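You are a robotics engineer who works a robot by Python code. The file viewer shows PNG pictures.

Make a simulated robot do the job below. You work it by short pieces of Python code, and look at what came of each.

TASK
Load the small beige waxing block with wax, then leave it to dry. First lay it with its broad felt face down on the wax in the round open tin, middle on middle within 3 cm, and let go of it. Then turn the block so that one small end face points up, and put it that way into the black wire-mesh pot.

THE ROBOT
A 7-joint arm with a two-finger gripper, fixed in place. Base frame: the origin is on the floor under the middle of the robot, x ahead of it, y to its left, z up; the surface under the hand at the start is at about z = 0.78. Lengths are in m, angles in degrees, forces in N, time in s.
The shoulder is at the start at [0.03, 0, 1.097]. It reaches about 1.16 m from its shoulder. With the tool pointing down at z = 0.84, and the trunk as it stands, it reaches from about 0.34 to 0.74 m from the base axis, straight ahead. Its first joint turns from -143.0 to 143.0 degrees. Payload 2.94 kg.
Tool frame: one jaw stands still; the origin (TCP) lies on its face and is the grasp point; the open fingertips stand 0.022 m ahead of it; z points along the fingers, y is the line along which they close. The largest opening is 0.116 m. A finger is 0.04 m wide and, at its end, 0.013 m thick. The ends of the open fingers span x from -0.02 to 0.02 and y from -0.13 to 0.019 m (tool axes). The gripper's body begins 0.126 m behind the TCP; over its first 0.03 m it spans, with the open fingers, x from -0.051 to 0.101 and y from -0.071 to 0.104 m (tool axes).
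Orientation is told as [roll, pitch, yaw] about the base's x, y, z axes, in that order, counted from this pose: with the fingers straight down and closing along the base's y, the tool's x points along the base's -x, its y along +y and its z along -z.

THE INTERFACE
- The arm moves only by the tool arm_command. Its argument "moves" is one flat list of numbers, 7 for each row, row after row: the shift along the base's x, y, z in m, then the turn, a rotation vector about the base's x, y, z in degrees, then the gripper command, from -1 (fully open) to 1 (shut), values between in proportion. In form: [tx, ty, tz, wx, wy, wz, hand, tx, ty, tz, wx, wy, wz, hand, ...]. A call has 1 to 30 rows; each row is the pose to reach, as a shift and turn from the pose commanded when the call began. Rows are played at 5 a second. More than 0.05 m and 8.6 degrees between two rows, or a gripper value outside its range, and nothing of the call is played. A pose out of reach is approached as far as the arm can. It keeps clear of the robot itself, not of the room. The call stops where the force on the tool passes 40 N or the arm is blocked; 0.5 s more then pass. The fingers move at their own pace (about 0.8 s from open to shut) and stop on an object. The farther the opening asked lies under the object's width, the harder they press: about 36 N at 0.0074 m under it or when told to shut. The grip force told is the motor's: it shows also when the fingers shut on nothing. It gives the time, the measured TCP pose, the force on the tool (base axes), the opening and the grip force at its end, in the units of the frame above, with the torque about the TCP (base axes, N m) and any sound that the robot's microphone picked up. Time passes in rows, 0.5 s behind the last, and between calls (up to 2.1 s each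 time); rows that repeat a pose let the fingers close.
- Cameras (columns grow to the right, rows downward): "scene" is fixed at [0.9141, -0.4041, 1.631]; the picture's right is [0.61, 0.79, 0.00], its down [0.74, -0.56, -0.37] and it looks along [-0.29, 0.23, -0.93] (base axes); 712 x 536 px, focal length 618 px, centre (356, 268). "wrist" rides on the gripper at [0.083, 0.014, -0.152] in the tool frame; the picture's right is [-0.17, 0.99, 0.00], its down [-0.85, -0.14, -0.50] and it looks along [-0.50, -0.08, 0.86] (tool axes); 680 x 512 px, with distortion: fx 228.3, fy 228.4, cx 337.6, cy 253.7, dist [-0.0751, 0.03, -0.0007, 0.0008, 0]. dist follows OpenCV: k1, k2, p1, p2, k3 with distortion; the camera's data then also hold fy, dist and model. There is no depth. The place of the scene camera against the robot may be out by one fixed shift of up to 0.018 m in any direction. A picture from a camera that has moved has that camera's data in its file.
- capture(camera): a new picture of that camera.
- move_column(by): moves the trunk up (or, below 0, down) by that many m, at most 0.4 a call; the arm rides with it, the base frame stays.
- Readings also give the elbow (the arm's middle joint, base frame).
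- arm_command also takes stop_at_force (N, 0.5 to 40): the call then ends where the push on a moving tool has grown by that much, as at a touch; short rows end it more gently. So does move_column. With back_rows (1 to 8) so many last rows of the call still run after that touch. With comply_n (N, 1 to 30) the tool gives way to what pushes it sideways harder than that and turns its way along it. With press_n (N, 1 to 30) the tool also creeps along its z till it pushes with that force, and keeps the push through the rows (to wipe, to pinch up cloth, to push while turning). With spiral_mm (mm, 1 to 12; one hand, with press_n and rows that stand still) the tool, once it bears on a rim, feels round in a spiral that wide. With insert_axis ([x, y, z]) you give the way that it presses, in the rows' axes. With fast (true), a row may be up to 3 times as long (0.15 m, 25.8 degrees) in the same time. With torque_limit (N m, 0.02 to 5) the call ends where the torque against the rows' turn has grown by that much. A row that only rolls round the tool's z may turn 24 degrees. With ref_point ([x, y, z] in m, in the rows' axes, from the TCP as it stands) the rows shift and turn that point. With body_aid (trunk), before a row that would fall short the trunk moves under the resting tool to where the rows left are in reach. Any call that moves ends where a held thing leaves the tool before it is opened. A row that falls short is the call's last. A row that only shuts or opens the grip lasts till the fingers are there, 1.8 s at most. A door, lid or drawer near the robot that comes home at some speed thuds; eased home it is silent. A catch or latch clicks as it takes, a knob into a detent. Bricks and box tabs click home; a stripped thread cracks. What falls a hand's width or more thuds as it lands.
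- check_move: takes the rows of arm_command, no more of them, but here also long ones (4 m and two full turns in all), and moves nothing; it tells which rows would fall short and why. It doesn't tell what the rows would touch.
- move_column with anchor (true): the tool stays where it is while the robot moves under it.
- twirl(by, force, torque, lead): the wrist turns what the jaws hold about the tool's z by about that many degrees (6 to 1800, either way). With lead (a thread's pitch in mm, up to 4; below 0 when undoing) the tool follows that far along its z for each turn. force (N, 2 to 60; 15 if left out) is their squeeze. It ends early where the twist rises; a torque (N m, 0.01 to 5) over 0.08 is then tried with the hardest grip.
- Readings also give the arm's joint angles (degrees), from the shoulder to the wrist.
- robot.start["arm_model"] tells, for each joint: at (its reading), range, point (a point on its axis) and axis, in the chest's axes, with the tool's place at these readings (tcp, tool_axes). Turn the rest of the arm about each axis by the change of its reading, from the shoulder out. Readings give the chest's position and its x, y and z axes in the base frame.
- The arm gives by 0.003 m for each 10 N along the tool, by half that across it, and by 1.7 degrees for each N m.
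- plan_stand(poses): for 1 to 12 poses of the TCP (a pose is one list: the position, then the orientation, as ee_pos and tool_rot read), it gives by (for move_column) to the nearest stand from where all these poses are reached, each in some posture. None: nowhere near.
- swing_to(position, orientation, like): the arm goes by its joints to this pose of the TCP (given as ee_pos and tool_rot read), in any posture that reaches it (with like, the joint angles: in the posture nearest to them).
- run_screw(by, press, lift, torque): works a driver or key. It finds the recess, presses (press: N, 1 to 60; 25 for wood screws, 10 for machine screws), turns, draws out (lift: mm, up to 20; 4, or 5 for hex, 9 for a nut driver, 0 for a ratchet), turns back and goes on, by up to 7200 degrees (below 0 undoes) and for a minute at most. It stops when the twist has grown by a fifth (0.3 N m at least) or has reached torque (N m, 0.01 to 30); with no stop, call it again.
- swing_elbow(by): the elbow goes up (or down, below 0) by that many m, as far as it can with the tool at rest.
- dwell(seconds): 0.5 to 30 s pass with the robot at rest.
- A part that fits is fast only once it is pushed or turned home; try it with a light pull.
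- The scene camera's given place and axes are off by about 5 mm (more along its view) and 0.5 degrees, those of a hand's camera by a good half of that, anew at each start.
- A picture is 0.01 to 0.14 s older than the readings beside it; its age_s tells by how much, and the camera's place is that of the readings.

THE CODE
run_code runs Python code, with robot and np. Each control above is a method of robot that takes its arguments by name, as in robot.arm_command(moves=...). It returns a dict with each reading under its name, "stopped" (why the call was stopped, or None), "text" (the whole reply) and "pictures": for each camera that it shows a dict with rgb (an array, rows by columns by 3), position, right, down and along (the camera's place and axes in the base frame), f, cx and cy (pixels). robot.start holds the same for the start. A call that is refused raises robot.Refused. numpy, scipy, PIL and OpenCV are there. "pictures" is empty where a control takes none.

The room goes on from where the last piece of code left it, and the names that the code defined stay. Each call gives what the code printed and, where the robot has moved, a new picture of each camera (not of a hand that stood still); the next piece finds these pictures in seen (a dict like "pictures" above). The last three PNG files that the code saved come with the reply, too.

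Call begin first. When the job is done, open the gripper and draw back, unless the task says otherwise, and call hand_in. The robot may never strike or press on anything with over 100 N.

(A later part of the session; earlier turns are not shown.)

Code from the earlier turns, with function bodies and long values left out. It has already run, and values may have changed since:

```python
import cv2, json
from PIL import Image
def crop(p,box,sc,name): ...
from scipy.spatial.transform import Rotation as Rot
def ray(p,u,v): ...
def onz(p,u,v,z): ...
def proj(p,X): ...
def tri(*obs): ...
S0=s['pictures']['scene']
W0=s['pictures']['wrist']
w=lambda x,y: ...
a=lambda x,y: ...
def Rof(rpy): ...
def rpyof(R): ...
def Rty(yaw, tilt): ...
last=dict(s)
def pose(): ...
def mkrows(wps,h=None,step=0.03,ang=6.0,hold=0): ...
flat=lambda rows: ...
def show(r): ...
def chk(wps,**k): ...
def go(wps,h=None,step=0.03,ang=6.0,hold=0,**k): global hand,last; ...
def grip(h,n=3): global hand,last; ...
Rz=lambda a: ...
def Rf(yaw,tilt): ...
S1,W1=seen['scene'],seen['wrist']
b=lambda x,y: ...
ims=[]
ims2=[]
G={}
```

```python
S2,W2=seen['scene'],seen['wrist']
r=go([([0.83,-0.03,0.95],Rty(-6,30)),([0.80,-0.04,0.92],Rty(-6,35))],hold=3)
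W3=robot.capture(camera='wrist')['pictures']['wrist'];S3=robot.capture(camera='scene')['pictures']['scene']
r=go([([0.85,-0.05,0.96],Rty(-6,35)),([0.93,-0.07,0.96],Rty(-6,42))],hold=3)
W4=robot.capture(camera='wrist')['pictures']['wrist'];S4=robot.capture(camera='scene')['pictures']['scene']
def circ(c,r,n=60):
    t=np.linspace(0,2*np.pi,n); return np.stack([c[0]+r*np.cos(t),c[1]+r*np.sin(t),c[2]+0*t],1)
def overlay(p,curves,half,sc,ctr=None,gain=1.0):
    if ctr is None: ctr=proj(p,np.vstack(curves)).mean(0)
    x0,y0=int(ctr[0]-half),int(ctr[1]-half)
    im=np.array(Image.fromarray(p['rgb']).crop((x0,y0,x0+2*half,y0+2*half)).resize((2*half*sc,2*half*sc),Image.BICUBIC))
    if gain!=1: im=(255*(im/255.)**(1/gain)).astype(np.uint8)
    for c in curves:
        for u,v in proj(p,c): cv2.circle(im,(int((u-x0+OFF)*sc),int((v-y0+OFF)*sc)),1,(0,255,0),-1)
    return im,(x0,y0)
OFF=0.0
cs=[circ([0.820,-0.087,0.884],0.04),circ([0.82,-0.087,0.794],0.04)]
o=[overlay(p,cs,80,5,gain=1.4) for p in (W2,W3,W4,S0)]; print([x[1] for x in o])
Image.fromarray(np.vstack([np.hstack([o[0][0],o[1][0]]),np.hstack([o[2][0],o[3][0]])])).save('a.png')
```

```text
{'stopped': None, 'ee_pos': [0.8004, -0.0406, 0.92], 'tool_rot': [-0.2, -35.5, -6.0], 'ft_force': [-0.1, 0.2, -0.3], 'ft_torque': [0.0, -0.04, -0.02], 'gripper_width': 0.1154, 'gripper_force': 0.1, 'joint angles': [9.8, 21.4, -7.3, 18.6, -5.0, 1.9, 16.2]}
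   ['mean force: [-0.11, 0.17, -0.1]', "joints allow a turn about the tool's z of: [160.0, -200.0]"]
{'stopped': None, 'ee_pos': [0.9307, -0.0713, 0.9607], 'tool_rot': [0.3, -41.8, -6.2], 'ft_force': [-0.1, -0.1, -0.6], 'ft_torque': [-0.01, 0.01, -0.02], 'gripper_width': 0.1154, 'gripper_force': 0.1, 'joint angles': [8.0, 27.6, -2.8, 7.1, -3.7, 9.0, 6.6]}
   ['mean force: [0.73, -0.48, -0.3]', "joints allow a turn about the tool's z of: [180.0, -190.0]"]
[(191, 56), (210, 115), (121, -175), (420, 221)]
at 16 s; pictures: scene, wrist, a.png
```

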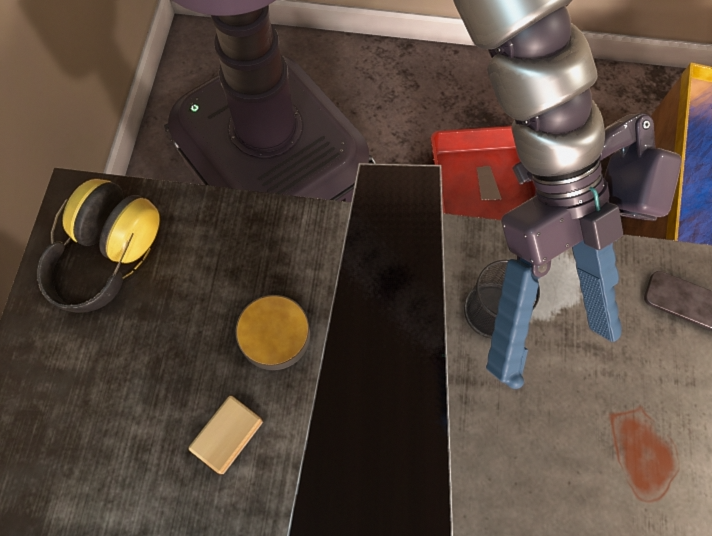

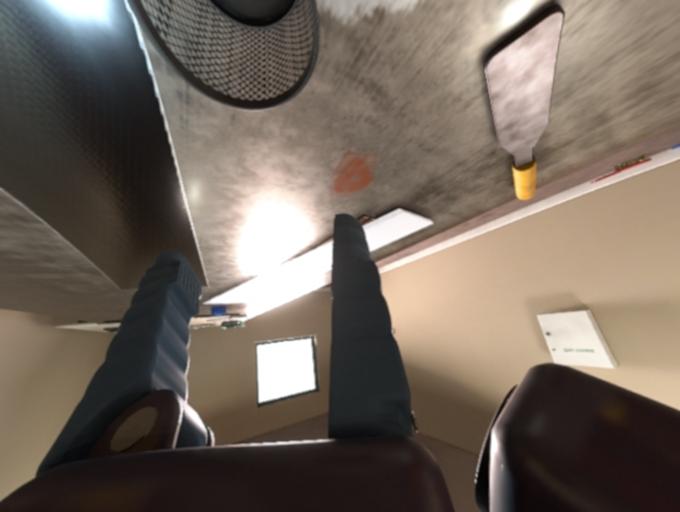

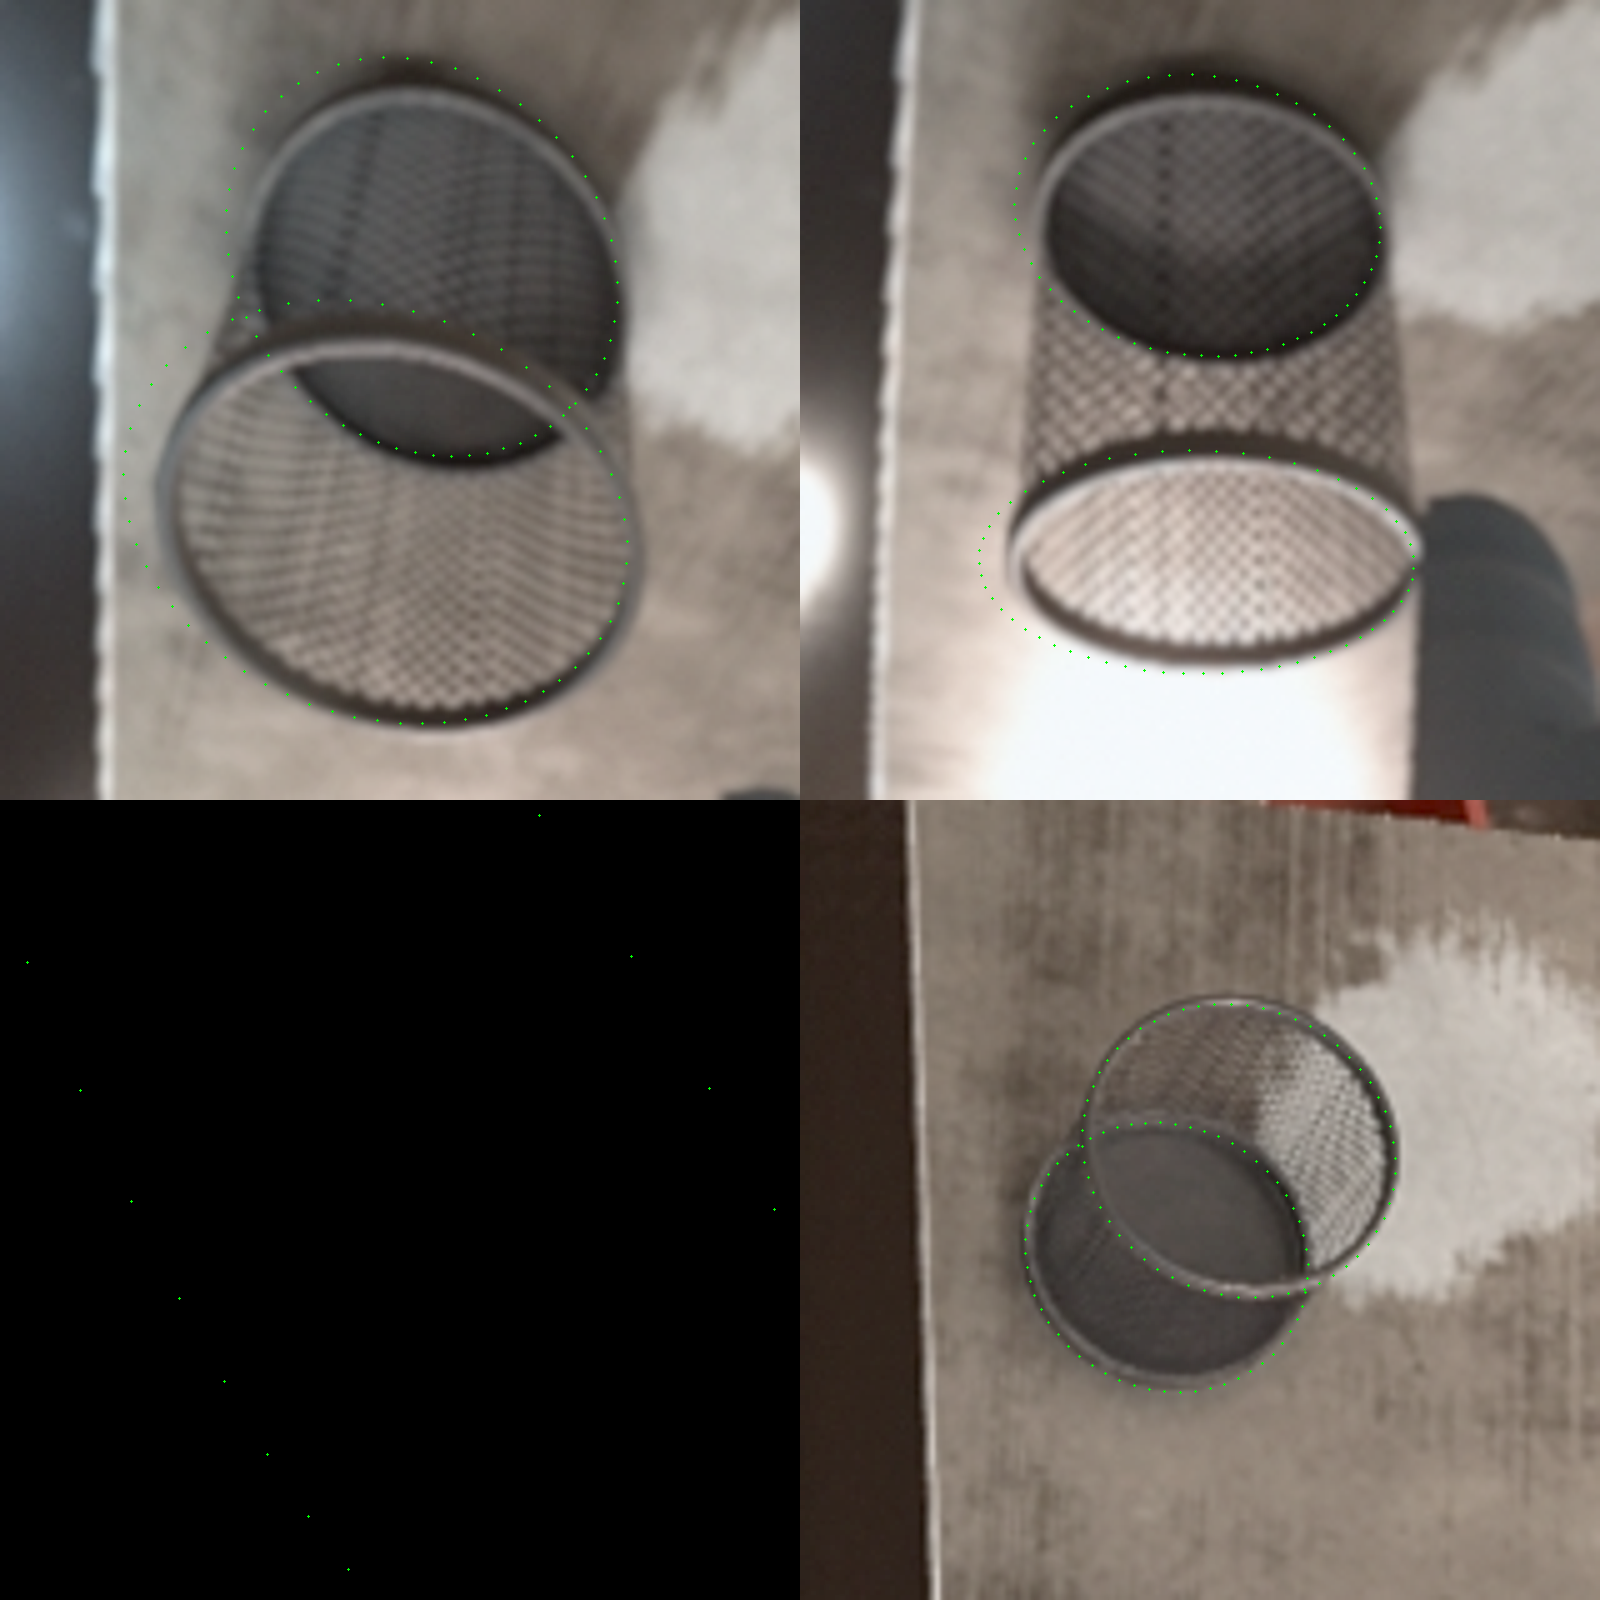

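```python
from scipy.optimize import least_squares
def fitcirc(obs,x0):
    def res(x):
        out=[]
        for p,pts in obs:
            for u,v in pts:
                X=onz(p,u,v,x[2]); out.append(np.hypot(X[0]-x[0],X[1]-x[1])-x[3])
        return np.array(out)
    f=least_squares(res,x0); return f.x,np.std(f.fun)
c2=lambda L:[(191+x/5,56+y/5) for x,y in L]; c3=lambda L:[(210+(x-800)/5,115+y/5) for x,y in L]
rim2=c2([(370,348),(480,378),(575,440),(636,560),(600,660),(430,730),(260,680),(163,510),(200,405),(280,360)])
rim3=c3([(1215,465),(1330,485),(1418,545),(1350,638),(1215,668),(1080,640),(1016,565),(1090,490)])
print('rim top',fitcirc([(W2,rim2),(W3,rim3)],[.82,-.087,.884,.04]))
b2=c2([(410,93),(520,130),(590,210),(622,310),(560,440),(460,470),(330,425),(250,250),(300,140)])
b3=c3([(1205,101),(1320,135),(1388,240),(1330,335),(1215,365),(1090,320),(1040,225),(1090,135)])
print('base ring top',fitcirc([(W2,b2),(W3,b3)],[.82,-.087,.794,.04]))
cs_=lambda L:[(420+(x-800)/5,221+(y-800)/5) for x,y in L]
rs=cs_([(1228,1001),(1330,1035),(1396,1150),(1360,1255),(1255,1294),(1140,1245),(1088,1130),(1130,1040)])
print('with scene',fitcirc([(W2,rim2),(W3,rim3),(S0,rs)],[.82,-.087,.884,.04]))
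# table height from stains
print(tri((W2,*[382,38]),(S0,558,245)))
print(tri((W2,481,143),(W4,558,5),(S0,657,271)))
crop(W3,(0,0,680,512),2,'a.png')
```

```text
rim top (array([ 0.8276, -0.0873,  0.88  ,  0.0385]), np.float64(0.0009055412657800565))
base ring top (array([ 0.8256, -0.0863,  0.7936,  0.0389]), np.float64(0.0004932891975876988))
with scene (array([ 0.8224, -0.0853,  0.8841,  0.038 ]), np.float64(0.0021272995245391326))
(array([0.7944, 0.0352, 0.8143]), [0.0148, 0.0148])
(array([0.9186, 0.1375, 0.8   ]), [0.0013, 0.0039, 0.0027])
at 16 s; pictures: a.png
```

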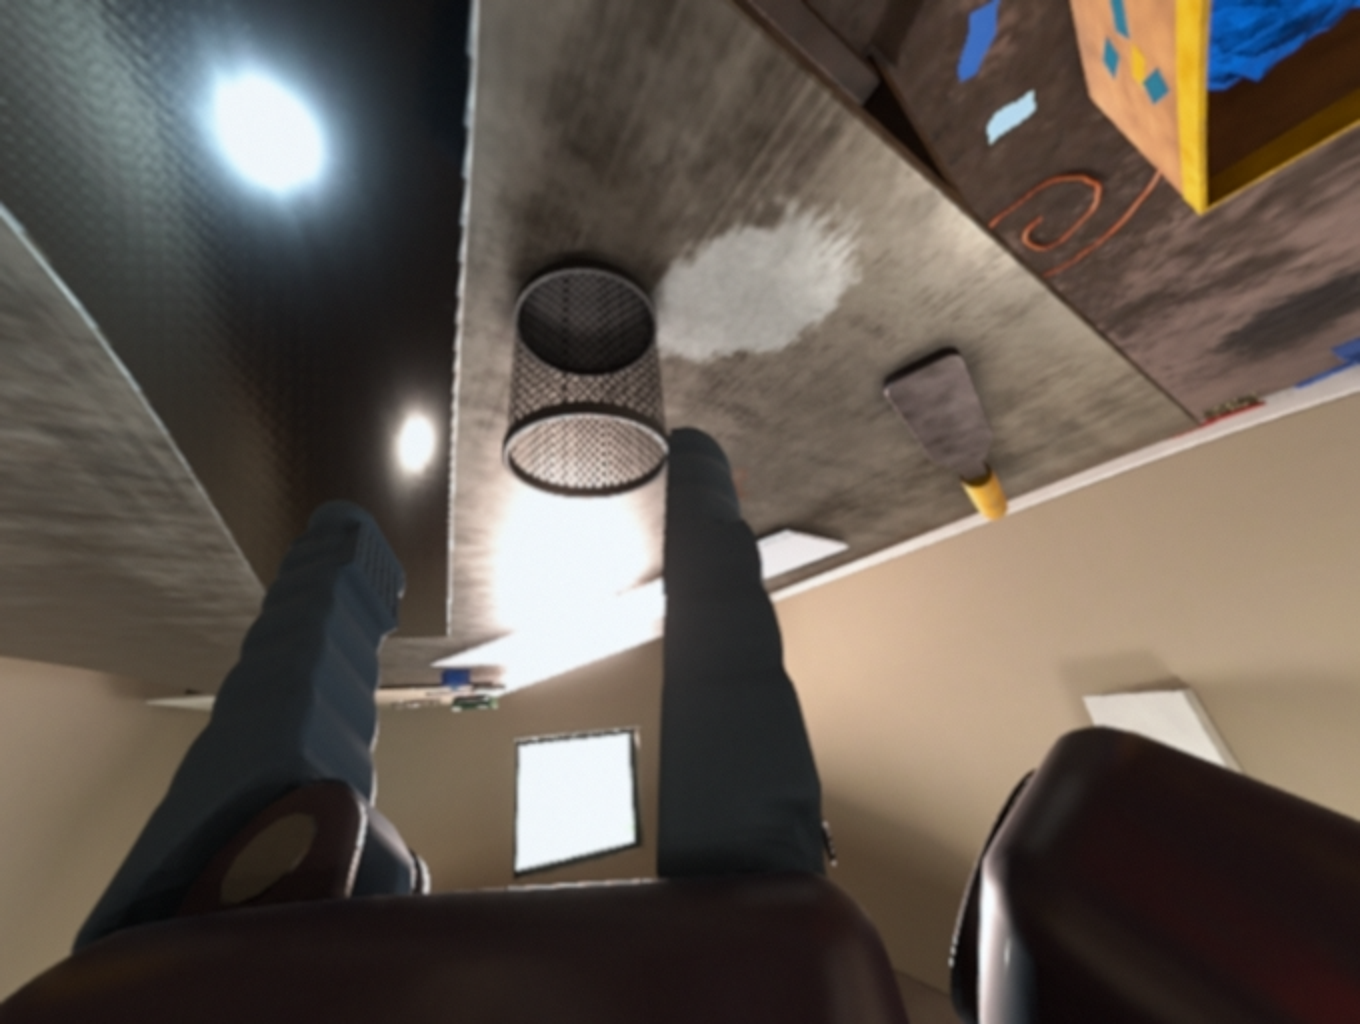

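```python
wp=[([0.80,-0.13,1.06],Rty(-6,25)),([0.66,-0.27,1.06],Rty(40,0)),([0.64,-0.33,1.04],Rf(-72,10)),([0.69,-0.44,0.94],Rf(-72,40))]
c=chk(wp,step=0.04,ang=8)
if 'every row' in c['text']: r=go(wp,step=0.04,ang=8,hold=3)
```

```text
25 every row is in reach
{'stopped': None, 'ee_pos': [0.6909, -0.4386, 0.9388], 'tool_rot': [-0.1, 39.9, 108.1], 'ft_force': [0.5, -1.1, 0.0], 'ft_torque': [0.01, 0.06, -0.03], 'gripper_width': 0.1154, 'gripper_force': 0.1, 'joint angles': [46.6, 25.1, -18.8, 10.6, -37.5, 15.4, -93.2]}
   ['mean force: [0.19, -0.35, -0.14]', "joints allow a turn about the tool's z of: [280.0, -80.0]"]
at 23 s; pictures: scene, wrist
```

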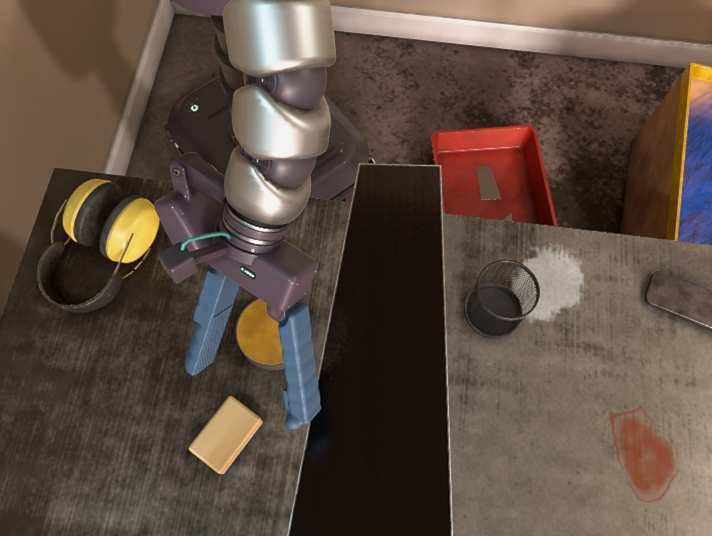

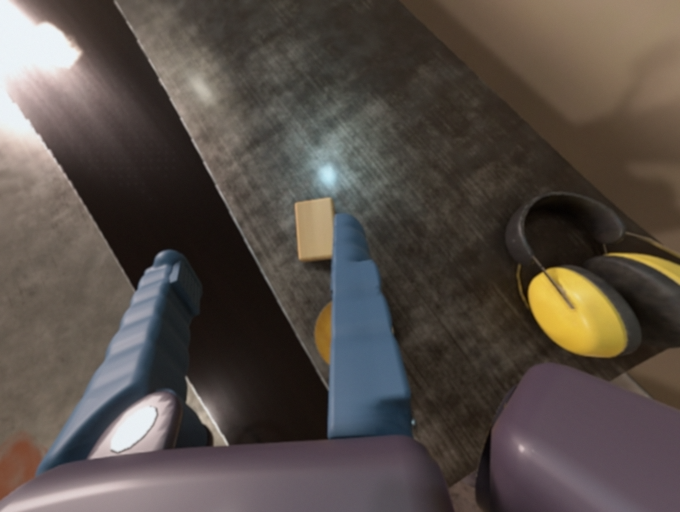

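```python
W5,S5=seen['wrist'],seen['scene']
R=Rf(-72,42); yt=R[:,1]
P=np.array([0.738,-0.478,0.875])+0.05*yt
r=go([(P,R)],step=0.02,hold=3)
W6=robot.capture(camera='wrist')['pictures']['wrist']
def rect(c,yaw,L,Wd,z,n=12):
    u=np.array([np.cos(np.radians(yaw)),np.sin(np.radians(yaw)),0]);v=np.array([-u[1],u[0],0]);c=np.array([c[0],c[1],z])
    k=[c+i*L/2*u+j*Wd/2*v for i,j in [(1,1),(1,-1),(-1,-1),(-1,1),(1,1)]]
    return np.vstack([np.linspace(k[i],k[i+1],n) for i in range(4)])
cs=[rect([0.7385,-0.478],-72,0.08,0.052,0.812),rect([0.7385,-0.478],-72,0.08,0.052,0.786,4)]
o=[overlay(p,cs,50,8) for p in (W1,W5,W6,S0)]; print([x[1] for x in o])
Image.fromarray(np.vstack([np.hstack([o[0][0],o[1][0]]),np.hstack([o[2][0],o[3][0]])])).save('a.png')
```

```text
{'stopped': None, 'ee_pos': [0.6891, -0.4929, 0.876], 'tool_rot': [0.3, 42.0, 108.2], 'ft_force': [0.9, -0.4, 0.1], 'ft_torque': [0.0, -0.01, 0.0], 'gripper_width': 0.1154, 'gripper_force': 0.1, 'joint angles': [48.6, 29.8, -16.4, 7.5, -49.7, 15.6, -92.6]}
   ['mean force: [0.41, -0.07, -0.24]', "joints allow a turn about the tool's z of: [280.0, -80.0]"]
[(245, 139), (268, 182), (248, 221), (178, 386)]
at 24 s; pictures: scene, wrist, a.png
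```

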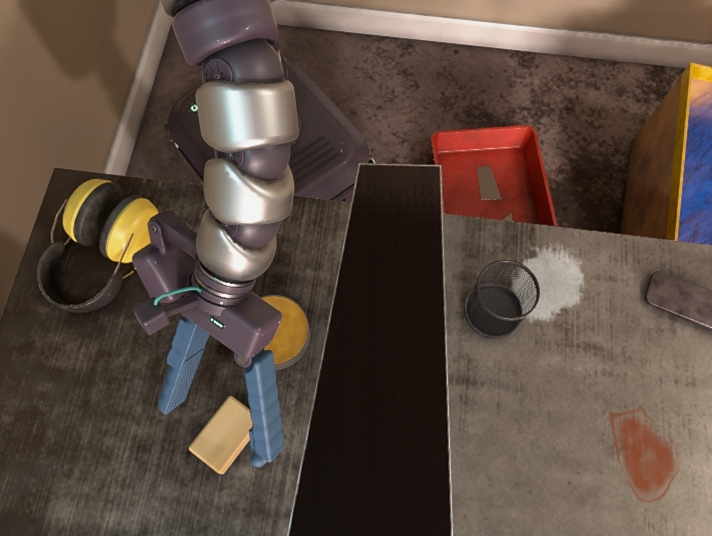

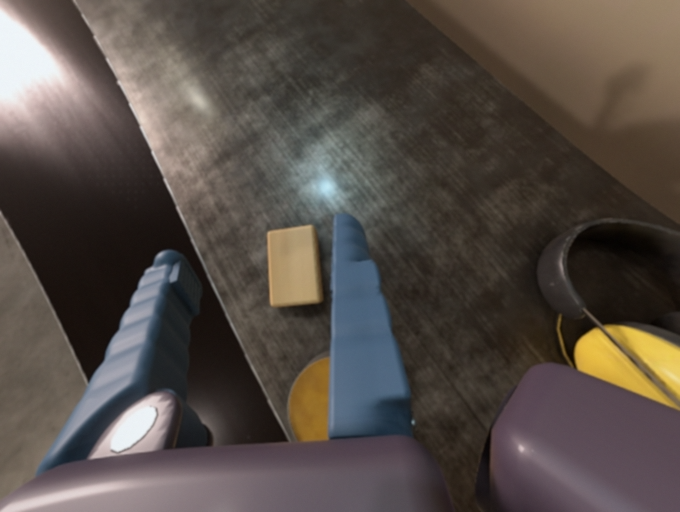

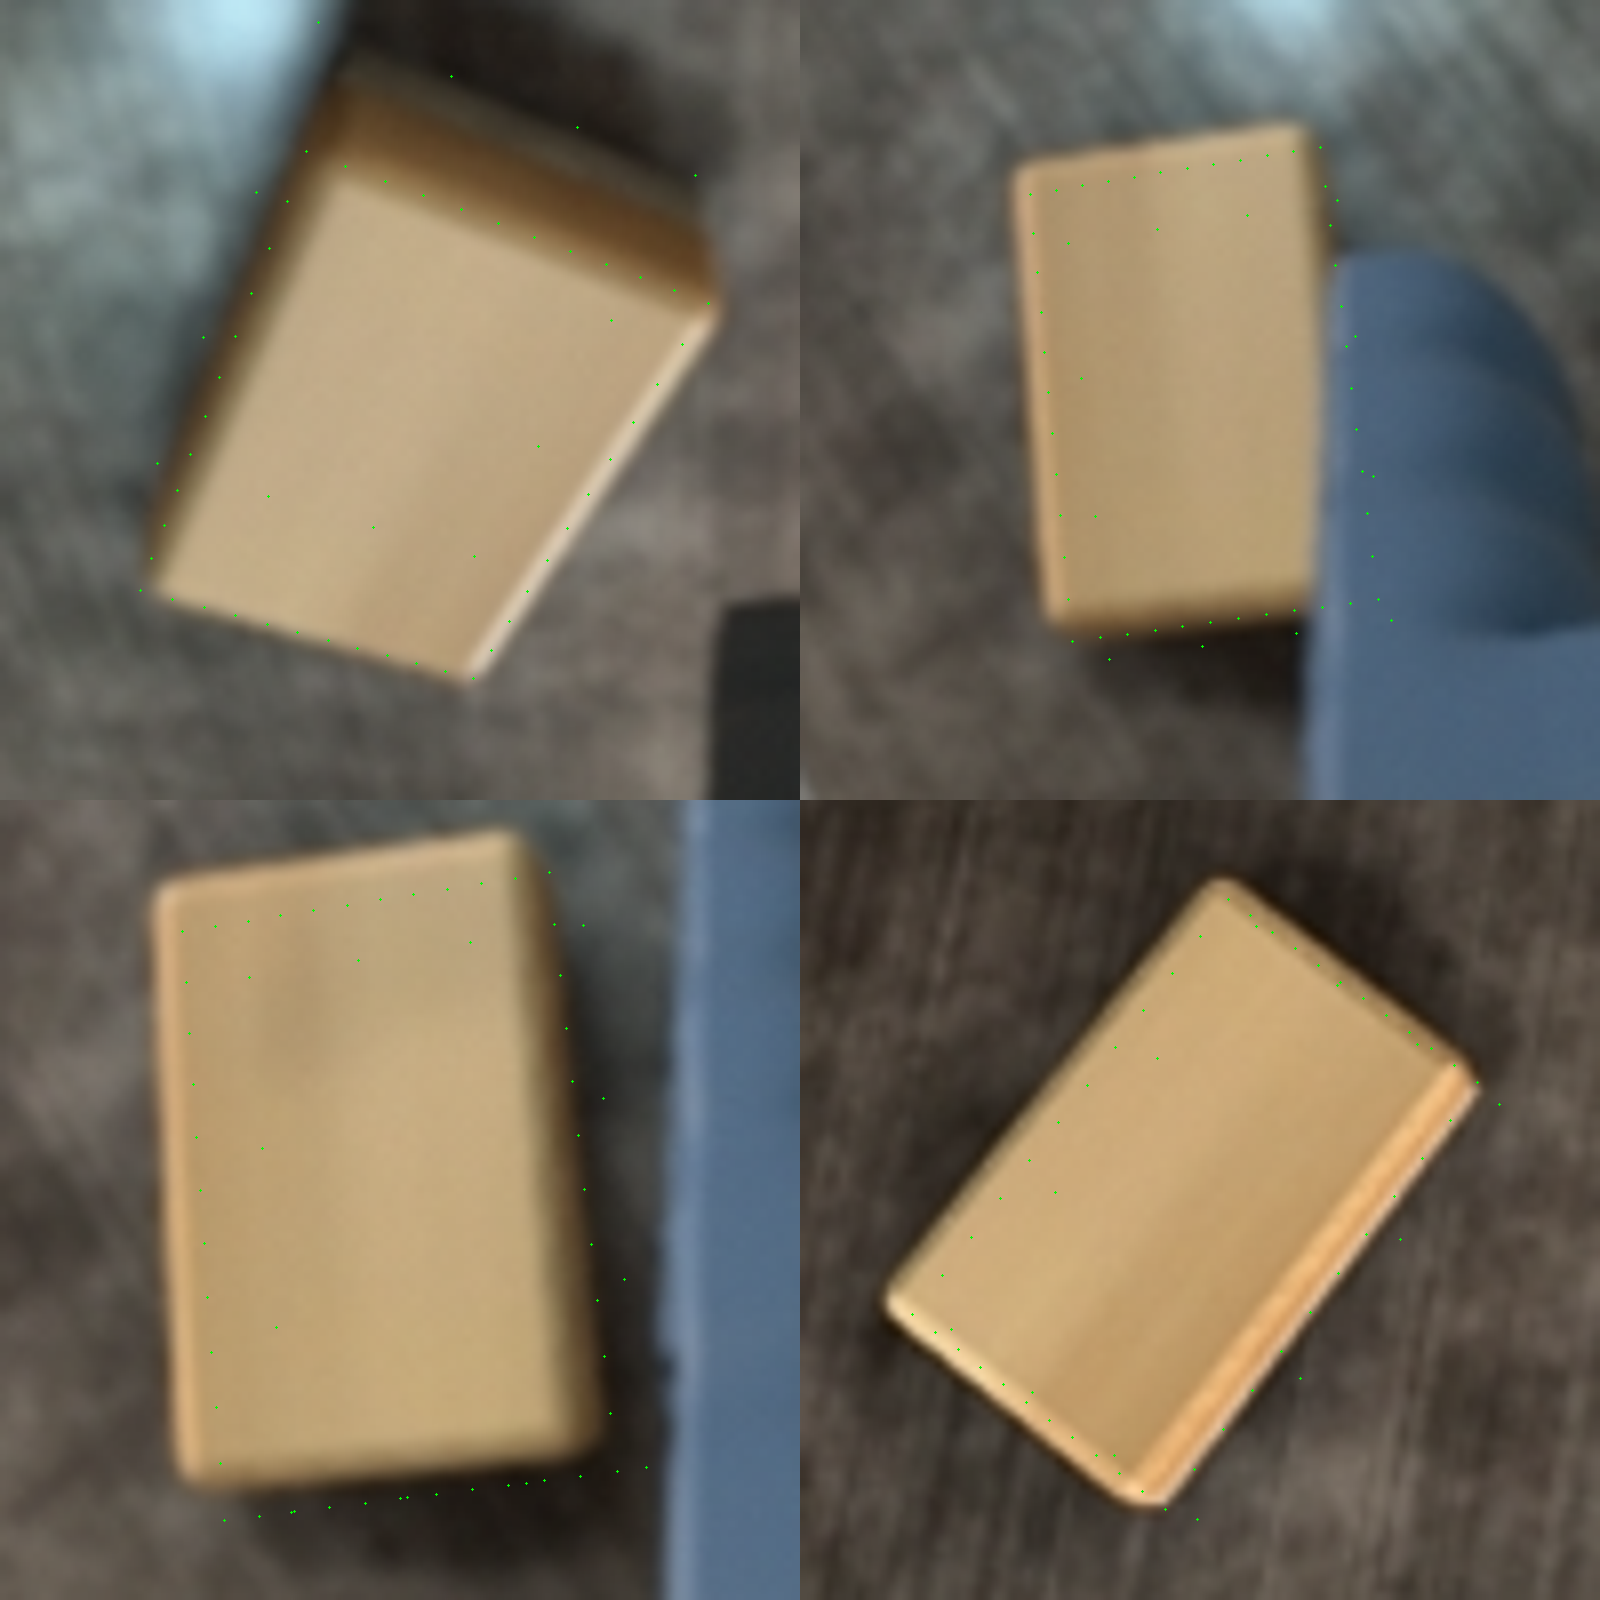

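```python
gx=np.arange(0.35,1.15,0.001); gy=np.arange(-0.75,0.25,0.001)
GX,GY=np.meshgrid(gx,gy)
def ortho(p,z):
    X=np.stack([GX.ravel(),GY.ravel(),np.full(GX.size,z)],1)
    uv=proj(p,X).reshape(*GX.shape,2).astype(np.float32)
    D=X-p['position']; dep=(D@p['along']).reshape(GX.shape); dist=np.linalg.norm(D,axis=1).reshape(GX.shape)
    g=cv2.cvtColor(p['rgb'],cv2.COLOR_RGB2GRAY).astype(np.float32)
    im=cv2.remap(np.log(g+10),uv[...,0]-.5,uv[...,1]-.5,cv2.INTER_LINEAR)
    H,Wd=g.shape
    ok=(uv[...,0]>5)&(uv[...,0]<Wd-5)&(uv[...,1]>5)&(uv[...,1]<H-5)&(dep/dist>0.5)
    if 'dist' in p: ok&=(dist<0.5)
    return cv2.GaussianBlur(im,(0,0),1.3)-cv2.GaussianBlur(im,(0,0),7),ok
def matches(p,q,z,hs=20,sr=14):
    A,oa=ortho(p,z);B,ob=ortho(q,z);out=[]
    for i in range(40,len(gy)-40,20):
        for j in range(40,len(gx)-40,20):
            if not(oa[i-hs:i+hs,j-hs:j+hs].all() and ob[i-hs-sr:i+hs+sr,j-hs-sr:j+hs+sr].all()): continue
            T=A[i-hs:i+hs,j-hs:j+hs]
            if np.abs(T).max()>0.3: continue
            m=cv2.matchTemplate(B[i-hs-sr:i+hs+sr,j-hs-sr:j+hs+sr],T,cv2.TM_CCOEFF_NORMED)
            _,mx,_,(x,y)=cv2.minMaxLoc(m)
            if mx<0.72 or not(0<x<2*sr and 0<y<2*sr): continue
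            dx=(m[y,x-1]-m[y,x+1])/(2*(m[y,x-1]-2*mx+m[y,x+1]));dy=(m[y-1,x]-m[y+1,x])/(2*(m[y-1,x]-2*mx+m[y+1,x]))
            Xa=np.array([gx[j],gy[i],z]);Xb=Xa+np.array([x+dx-sr,y+dy-sr,0])*0.001
            out.append(np.r_[proj(p,Xa)[0],proj(q,Xb)[0]])
    return np.array(out)
Ws=[W0,W1,W2,W3,W4,W5,W6]
M=[matches(p,S0,0.786) for p in Ws]; print([len(m) for m in M])
def corr(p,x):
    Rm=np.stack([p['right'],p['down'],p['along']],1); q=dict(p)
    q['position']=p['position']+Rm@x[:3]; Rm=Rm@Rot.from_rotvec(x[3:6]).as_matrix()
    q['right'],q['down'],q['along']=Rm.T; return q
def rays(p,uv):
    if 'dist' in p:
        K=np.array([[p['f'],0,p['cx']],[0,p['fy'],p['cy']],[0,0,1]])
        xy=cv2.undistortPointsIter(uv.reshape(-1,1,2).astype(float),K,np.array(p['dist']),None,None,(3,50,1e-9))[:,0]
    else: xy=(uv-[p['cx'],p['cy']])/p['f']
    return xy[:,:1]*p['right']+xy[:,1:]*p['down']+p['along']
def onzs(p,uv,z):
    d=rays(p,uv); return p['position']+d*((z-p['position'][2])/d[:,2])[:,None]
def calib(Ws,M):
    def res(x):
        out=[];Sc=corr(S0,x[6:12])
        for k,(p,m) in enumerate(zip(Ws,M)):
            e=x[13+6*k:19+6*k]
            if len(m): out.append((onzs(corr(p,x[:6]+e),m[:,:2],x[12])-onzs(Sc,m[:,2:],x[12]))[:,:2].ravel()/0.0015)
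            out+= [e[:3]/0.0006,e[3:]/0.002]
        out+=[x[:3]/0.003,x[3:6]/0.006,x[6:9]/0.012,x[9:12]/0.01]
        return np.concatenate(out)
    x0=np.zeros(13+6*len(Ws));x0[12]=0.786
    f=least_squares(res,x0,loss='soft_l1',x_scale=0.001)
    sd=np.sqrt(np.diag(np.linalg.inv(f.jac.T@f.jac)))
    print('wrist',f.x[:6],sd[:6]);print('scene',f.x[6:12],sd[6:12]);print('z',f.x[12],sd[12],'res',np.median(np.abs(f.fun))*1.5);print(f.x[13:].reshape(-1,6))
    return f.x
CX=calib(Ws,M)
```

```text
[111, 97, 89, 76, 98, 195, 139]
wrist [ 0.0011 -0.0002  0.0016 -0.0041 -0.0027 -0.0003] [0.0007 0.0009 0.0017 0.0014 0.0016 0.0016]
scene [ 0.0013  0.0062 -0.0003 -0.0041  0.0044  0.0002] [0.0021 0.0025 0.0014 0.0022 0.0025 0.0014]
z 0.7835770618024136 0.0019720106158235932 res 0.12800701783735602
[[-0.     -0.0004  0.0003  0.001  -0.0004  0.0009]
 [ 0.0002  0.0002  0.0001 -0.0002  0.0016  0.0008]
 [ 0.0001  0.     -0.0001  0.0001  0.0008 -0.0003]
 [ 0.0001  0.0002 -0.0006 -0.0009 -0.0004 -0.0021]
 [-0.0003 -0.0002  0.0006 -0.0003 -0.0001 -0.0004]
 [-0.0004 -0.0002 -0.0004  0.0012 -0.0027  0.001 ]
 [ 0.0004  0.0004  0.     -0.0015  0.0003 -0.0004]]
at 24 s; pictures: none, as the robot has not moved
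```

```python
def C(p): return corr(p,CX[:6]) if 'dist' in p else corr(p,CX[6:12])
Wc=[corr(p,CX[:6]+CX[13+6*k:19+6*k]) for k,p in enumerate(Ws)]; Sc=C(S0)
print('rim top',fitcirc([(Wc[2],rim2),(Wc[3],rim3),(Sc,rs)],[.82,-.087,.884,.04]))
print('base ring top',fitcirc([(Wc[2],b2),(Wc[3],b3)],[.82,-.087,.794,.04]))
# flat top corners of the block
f1=lambda x,y:(Wc[1],245+x/8,139+y/8); f6=lambda x,y:(Wc[6],248+x/8,221+(y-800)/8); fs=lambda x,y:(Sc,178+(x-800)/8,386+(y-800)/8)
K=[]
for o1,o6,os in [((338,185),(560,1425),(1225,898)),((698,315),(205,1455),(1445,1062)),((462,675),(178,900),(1125,1478)),((168,592),(505,852),(908,1295))]:
    X,e=tri(f1(*o1),f6(*o6),fs(*os));K.append(X);print(X,e)
K=np.array(K);print(K.mean(0),np.linalg.norm(K-np.roll(K,1,0),axis=1)); u=K[2]+K[3]-K[0]-K[1];print(np.degrees(np.arctan2(u[1],u[0])))
ts=[(170+x/5,270+y/5) for x,y in [(520,128),(640,175),(694,300),(630,430),(505,476),(385,425),(332,305),(390,180)]]
t1=[(240,10),(252,52),(285,95),(325,108.5),(368,96),(400,55),(413,5)]
print('tin',fitcirc([(Wc[1],t1),(Sc,ts)],[.66,-.35,.82,.05]))
cb=K.mean(0);yb=np.degrees(np.arctan2(u[1],u[0]))
cs=[rect(cb,yb,0.082,0.053,cb[2]-0.003),rect(cb,yb,0.082,0.053,0.783,4)]
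o=[overlay(p,cs,50,8,gain=1.3) for p in (Wc[1],Wc[5],Wc[6],Sc)]; print([x[1] for x in o])
Image.fromarray(np.vstack([np.hstack([o[0][0],o[1][0]]),np.hstack([o[2][0],o[3][0]])])).save('a.png')
```

```text
rim top (array([ 0.8298, -0.087 ,  0.8802,  0.039 ]), np.float64(0.0008472894966866979))
base ring top (array([ 0.8271, -0.0862,  0.7946,  0.0388]), np.float64(0.00036339903197799613))
[ 0.71   -0.4509  0.8085] [0.0008, 0.001, 0.0014]
[ 0.7552 -0.437   0.8084] [0.0005, 0.0013, 0.0011]
[ 0.7776 -0.5119  0.809 ] [0.0004, 0.0006, 0.0003]
[ 0.7327 -0.525   0.8091] [0.0003, 0.0006, 0.0006]
[ 0.7439 -0.4812  0.8087] [0.0775 0.0473 0.0782 0.0467]
-73.19925645561732
tin (array([ 0.6685, -0.3538,  0.8139,  0.0492]), np.float64(0.0005791453916603141))
[(246, 139), (266, 180), (244, 216), (175, 384)]
at 24 s; pictures: a.png
```

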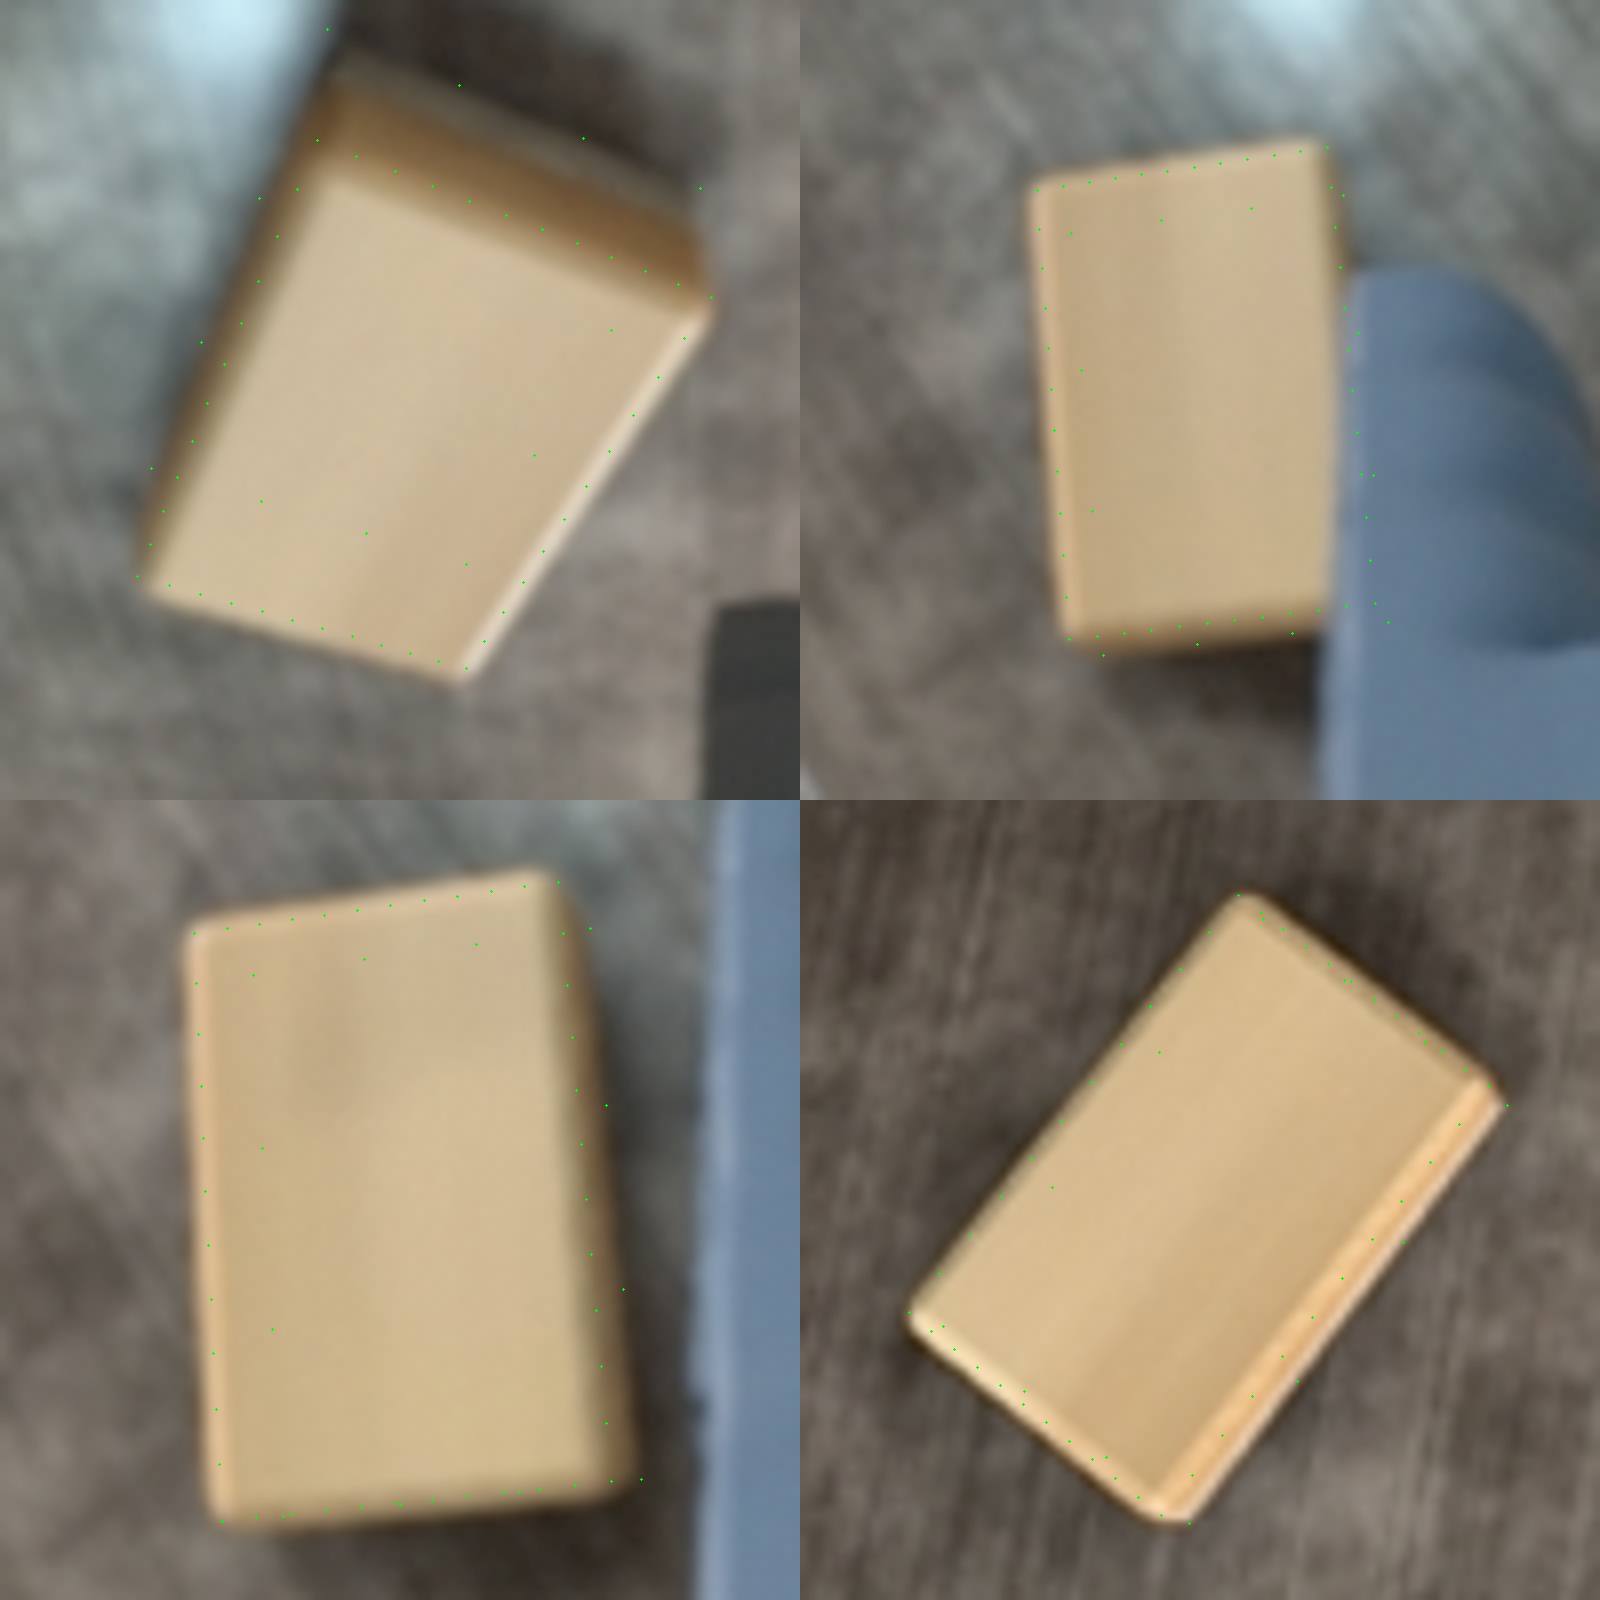

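```python
hw=lambda wd: 1-2*wd/0.1158
R=Rf(-73.2,44); yt=R[:,1]
Pg=np.array([0.744,-0.481,0.0])+(0.027+0.006)*yt
c=chk([(Pg+[0,0,0.85],R),(Pg+[0,0,0.805],R)])
if 'every row' in c['text']:
    r=go([(Pg+[0,0,0.85],R)],h=hw(0.085),step=0.015,hold=1)
    r=go([(Pg+[0,0,0.822],R)],step=0.008,hold=2,stop_at_force=4)
```

```text
4 every row is in reach
{'stopped': None, 'ee_pos': [0.7134, -0.4923, 0.8501], 'tool_rot': [0.2, 43.9, 106.8], 'ft_force': [0.6, 0.4, 0.1], 'ft_torque': [0.0, 0.0, -0.02], 'gripper_width': 0.0858, 'gripper_force': 0.1, 'joint angles': [45.5, 33.5, -15.0, 3.4, -54.1, 17.7, -95.1]}
   ["joints allow a turn about the tool's z of: [270.0, -70.0]"]
{'stopped': "stopped in row 4: the force on the tool changed by as much as was asked; the commanded pose now lies on the row's line, as far along as the tool got", 'ee_pos': [0.7125, -0.4905, 0.8332], 'tool_rot': [0.3, 43.8, 106.9], 'ft_force': [-0.7, -0.4, 3.9], 'ft_torque': [-0.01, 0.04, 0.01], 'gripper_width': 0.0858, 'gripper_force': 0.0, 'joint angles': [40.1, 32.9, -11.4, 4.6, -54.4, 16.4, -93.1]}
   ["joints allow a turn about the tool's z of: [270.0, -80.0]", "stopped in row 4: the force on the tool changed by as much as was asked; the commanded pose now lies on the row's line, as far along as the tool got"]
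at 27 s; pictures: scene, wrist
```

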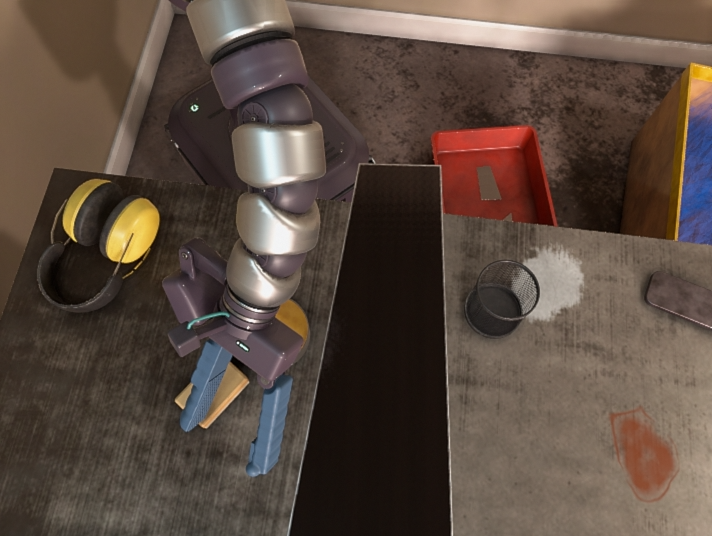

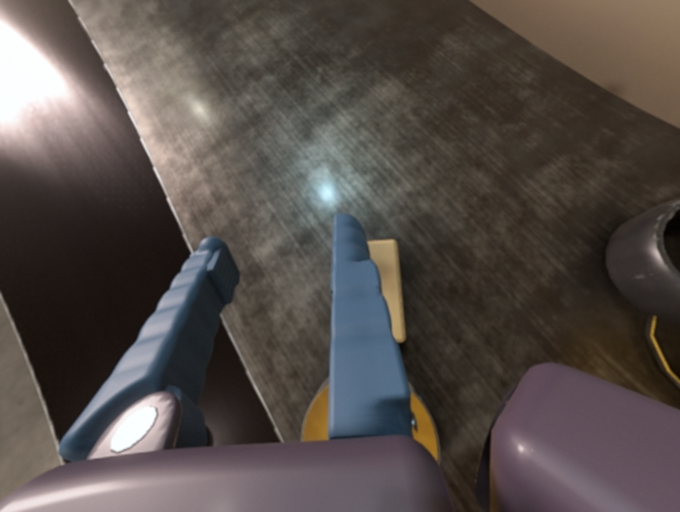

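```python
print(last['text'])
p,Rn=pose()
r=go([(p+[0,0,0.02],R),(p+[-0.03,0.01,0.07],R)],step=0.01,hold=3)
```

```text
time_s: 27.0
ee_pos: [0.7125, -0.4905, 0.8332]
tool_rot: [0.3, 43.8, 106.9]
ft_force: [-0.7, -0.4, 3.9]
ft_torque: [-0.01, 0.04, 0.01]
gripper_width: 0.0858
gripper_force: 0.0
joint angles: [40.1, 32.9, -11.4, 4.6, -54.4, 16.4, -93.1]
elbow: [0.4699, -0.215, 1.1681]
joints allow a turn about the tool's z of: [270.0, -80.0]
trunk travel left (down, up): [-0.269, 0.221]
chest position: [0.0019, -0.0017, 1.1723]
chest axes: [[1.0, 0.0001, -0.0021], [-0.0001, 1.0, 0.0013], [0.0021, -0.0013, 1.0]]
stopped in row 4: the force on the tool changed by as much as was asked; the commanded pose now lies on the row's line, as far along as the tool got
{'stopped': None, 'ee_pos': [0.6818, -0.4803, 0.9039], 'tool_rot': [-0.2, 44.3, 106.7], 'ft_force': [0.0, -0.1, -0.1], 'ft_torque': [-0.04, -0.02, 0.0], 'gripper_width': 0.0858, 'gripper_force': 0.1, 'joint angles': [41.4, 26.4, -13.3, 11.6, -53.8, 13.7, -82.7]}
   ['mean force: [-0.12, 0.11, 0.08]', "joints allow a turn about the tool's z of: [270.0, -90.0]"]
at 30 s; pictures: scene, wrist
```

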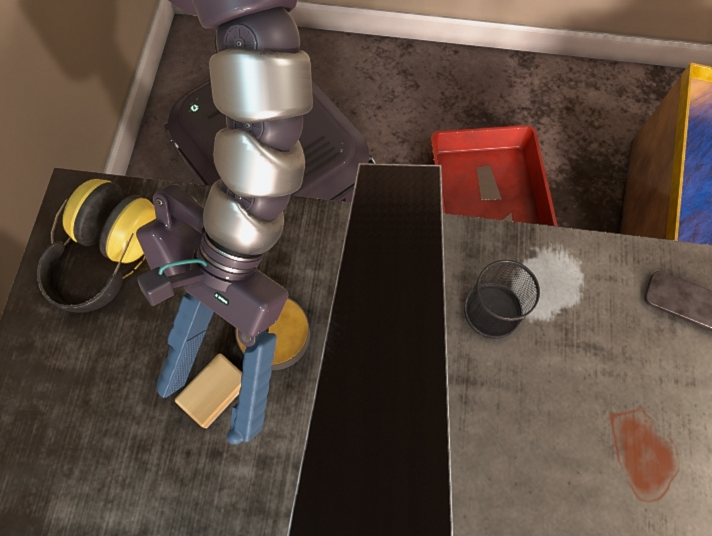

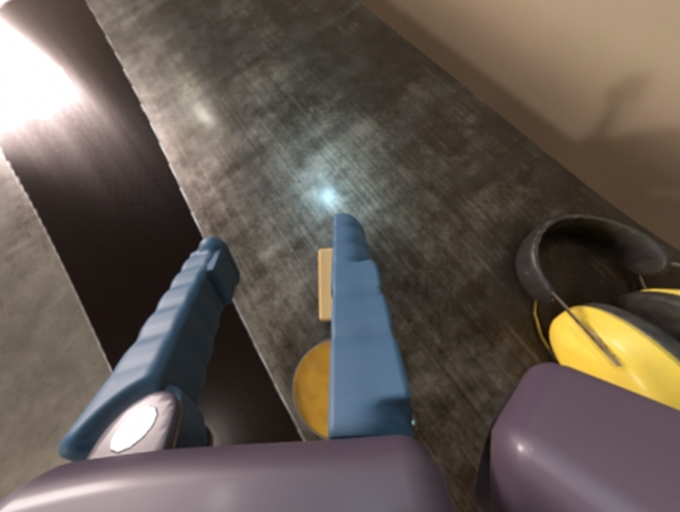

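```python
from scipy.spatial import ConvexHull
r=go([([0.640,-0.49,0.89],R)],h=-1,step=0.012,hold=4)
def snap():
    return robot.capture(camera='scene')['pictures']['scene'],robot.capture(camera='wrist')['pictures']['wrist']
S7,W7=snap()
print([onz(Sc,*uv,0.809) for uv in [(221,354),(205,425),(176,400)]])
cb=np.mean([onz(Sc,*uv,0.809) for uv in [(221,354),(205,425)]],0)
def view2(cs,S,W,half=55,sc=7,gain=1.3,name='a.png'):
    o=[overlay(p,cs,half,sc,gain=gain) for p in (C(S),C(W))]; print([x[1] for x in o])
    Image.fromarray(np.hstack([o[0][0],o[1][0]])).save(name)
print(cb)
view2([rect(cb,-72,0.085,0.054,0.806)],S7,W7)
```

```text
{'stopped': None, 'ee_pos': [0.6397, -0.4902, 0.8902], 'tool_rot': [-0.5, 43.7, 106.7], 'ft_force': [0.3, 0.3, -0.1], 'ft_torque': [-0.01, 0.03, 0.03], 'gripper_width': 0.1158, 'gripper_force': 0.1, 'joint angles': [45.7, 25.0, -15.5, 14.6, -58.6, 11.4, -73.6]}
   ['mean force: [-0.07, 0.17, -0.06]', "joints allow a turn about the tool's z of: [260.0, -100.0]"]
[array([ 0.653, -0.428,  0.809]), array([ 0.7194, -0.4955,  0.809 ]), array([ 0.669 , -0.5085,  0.809 ])]
[ 0.6862 -0.4618  0.809 ]
[(158, 334), (245, 230)]
at 32 s; pictures: scene, wrist, a.png
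```

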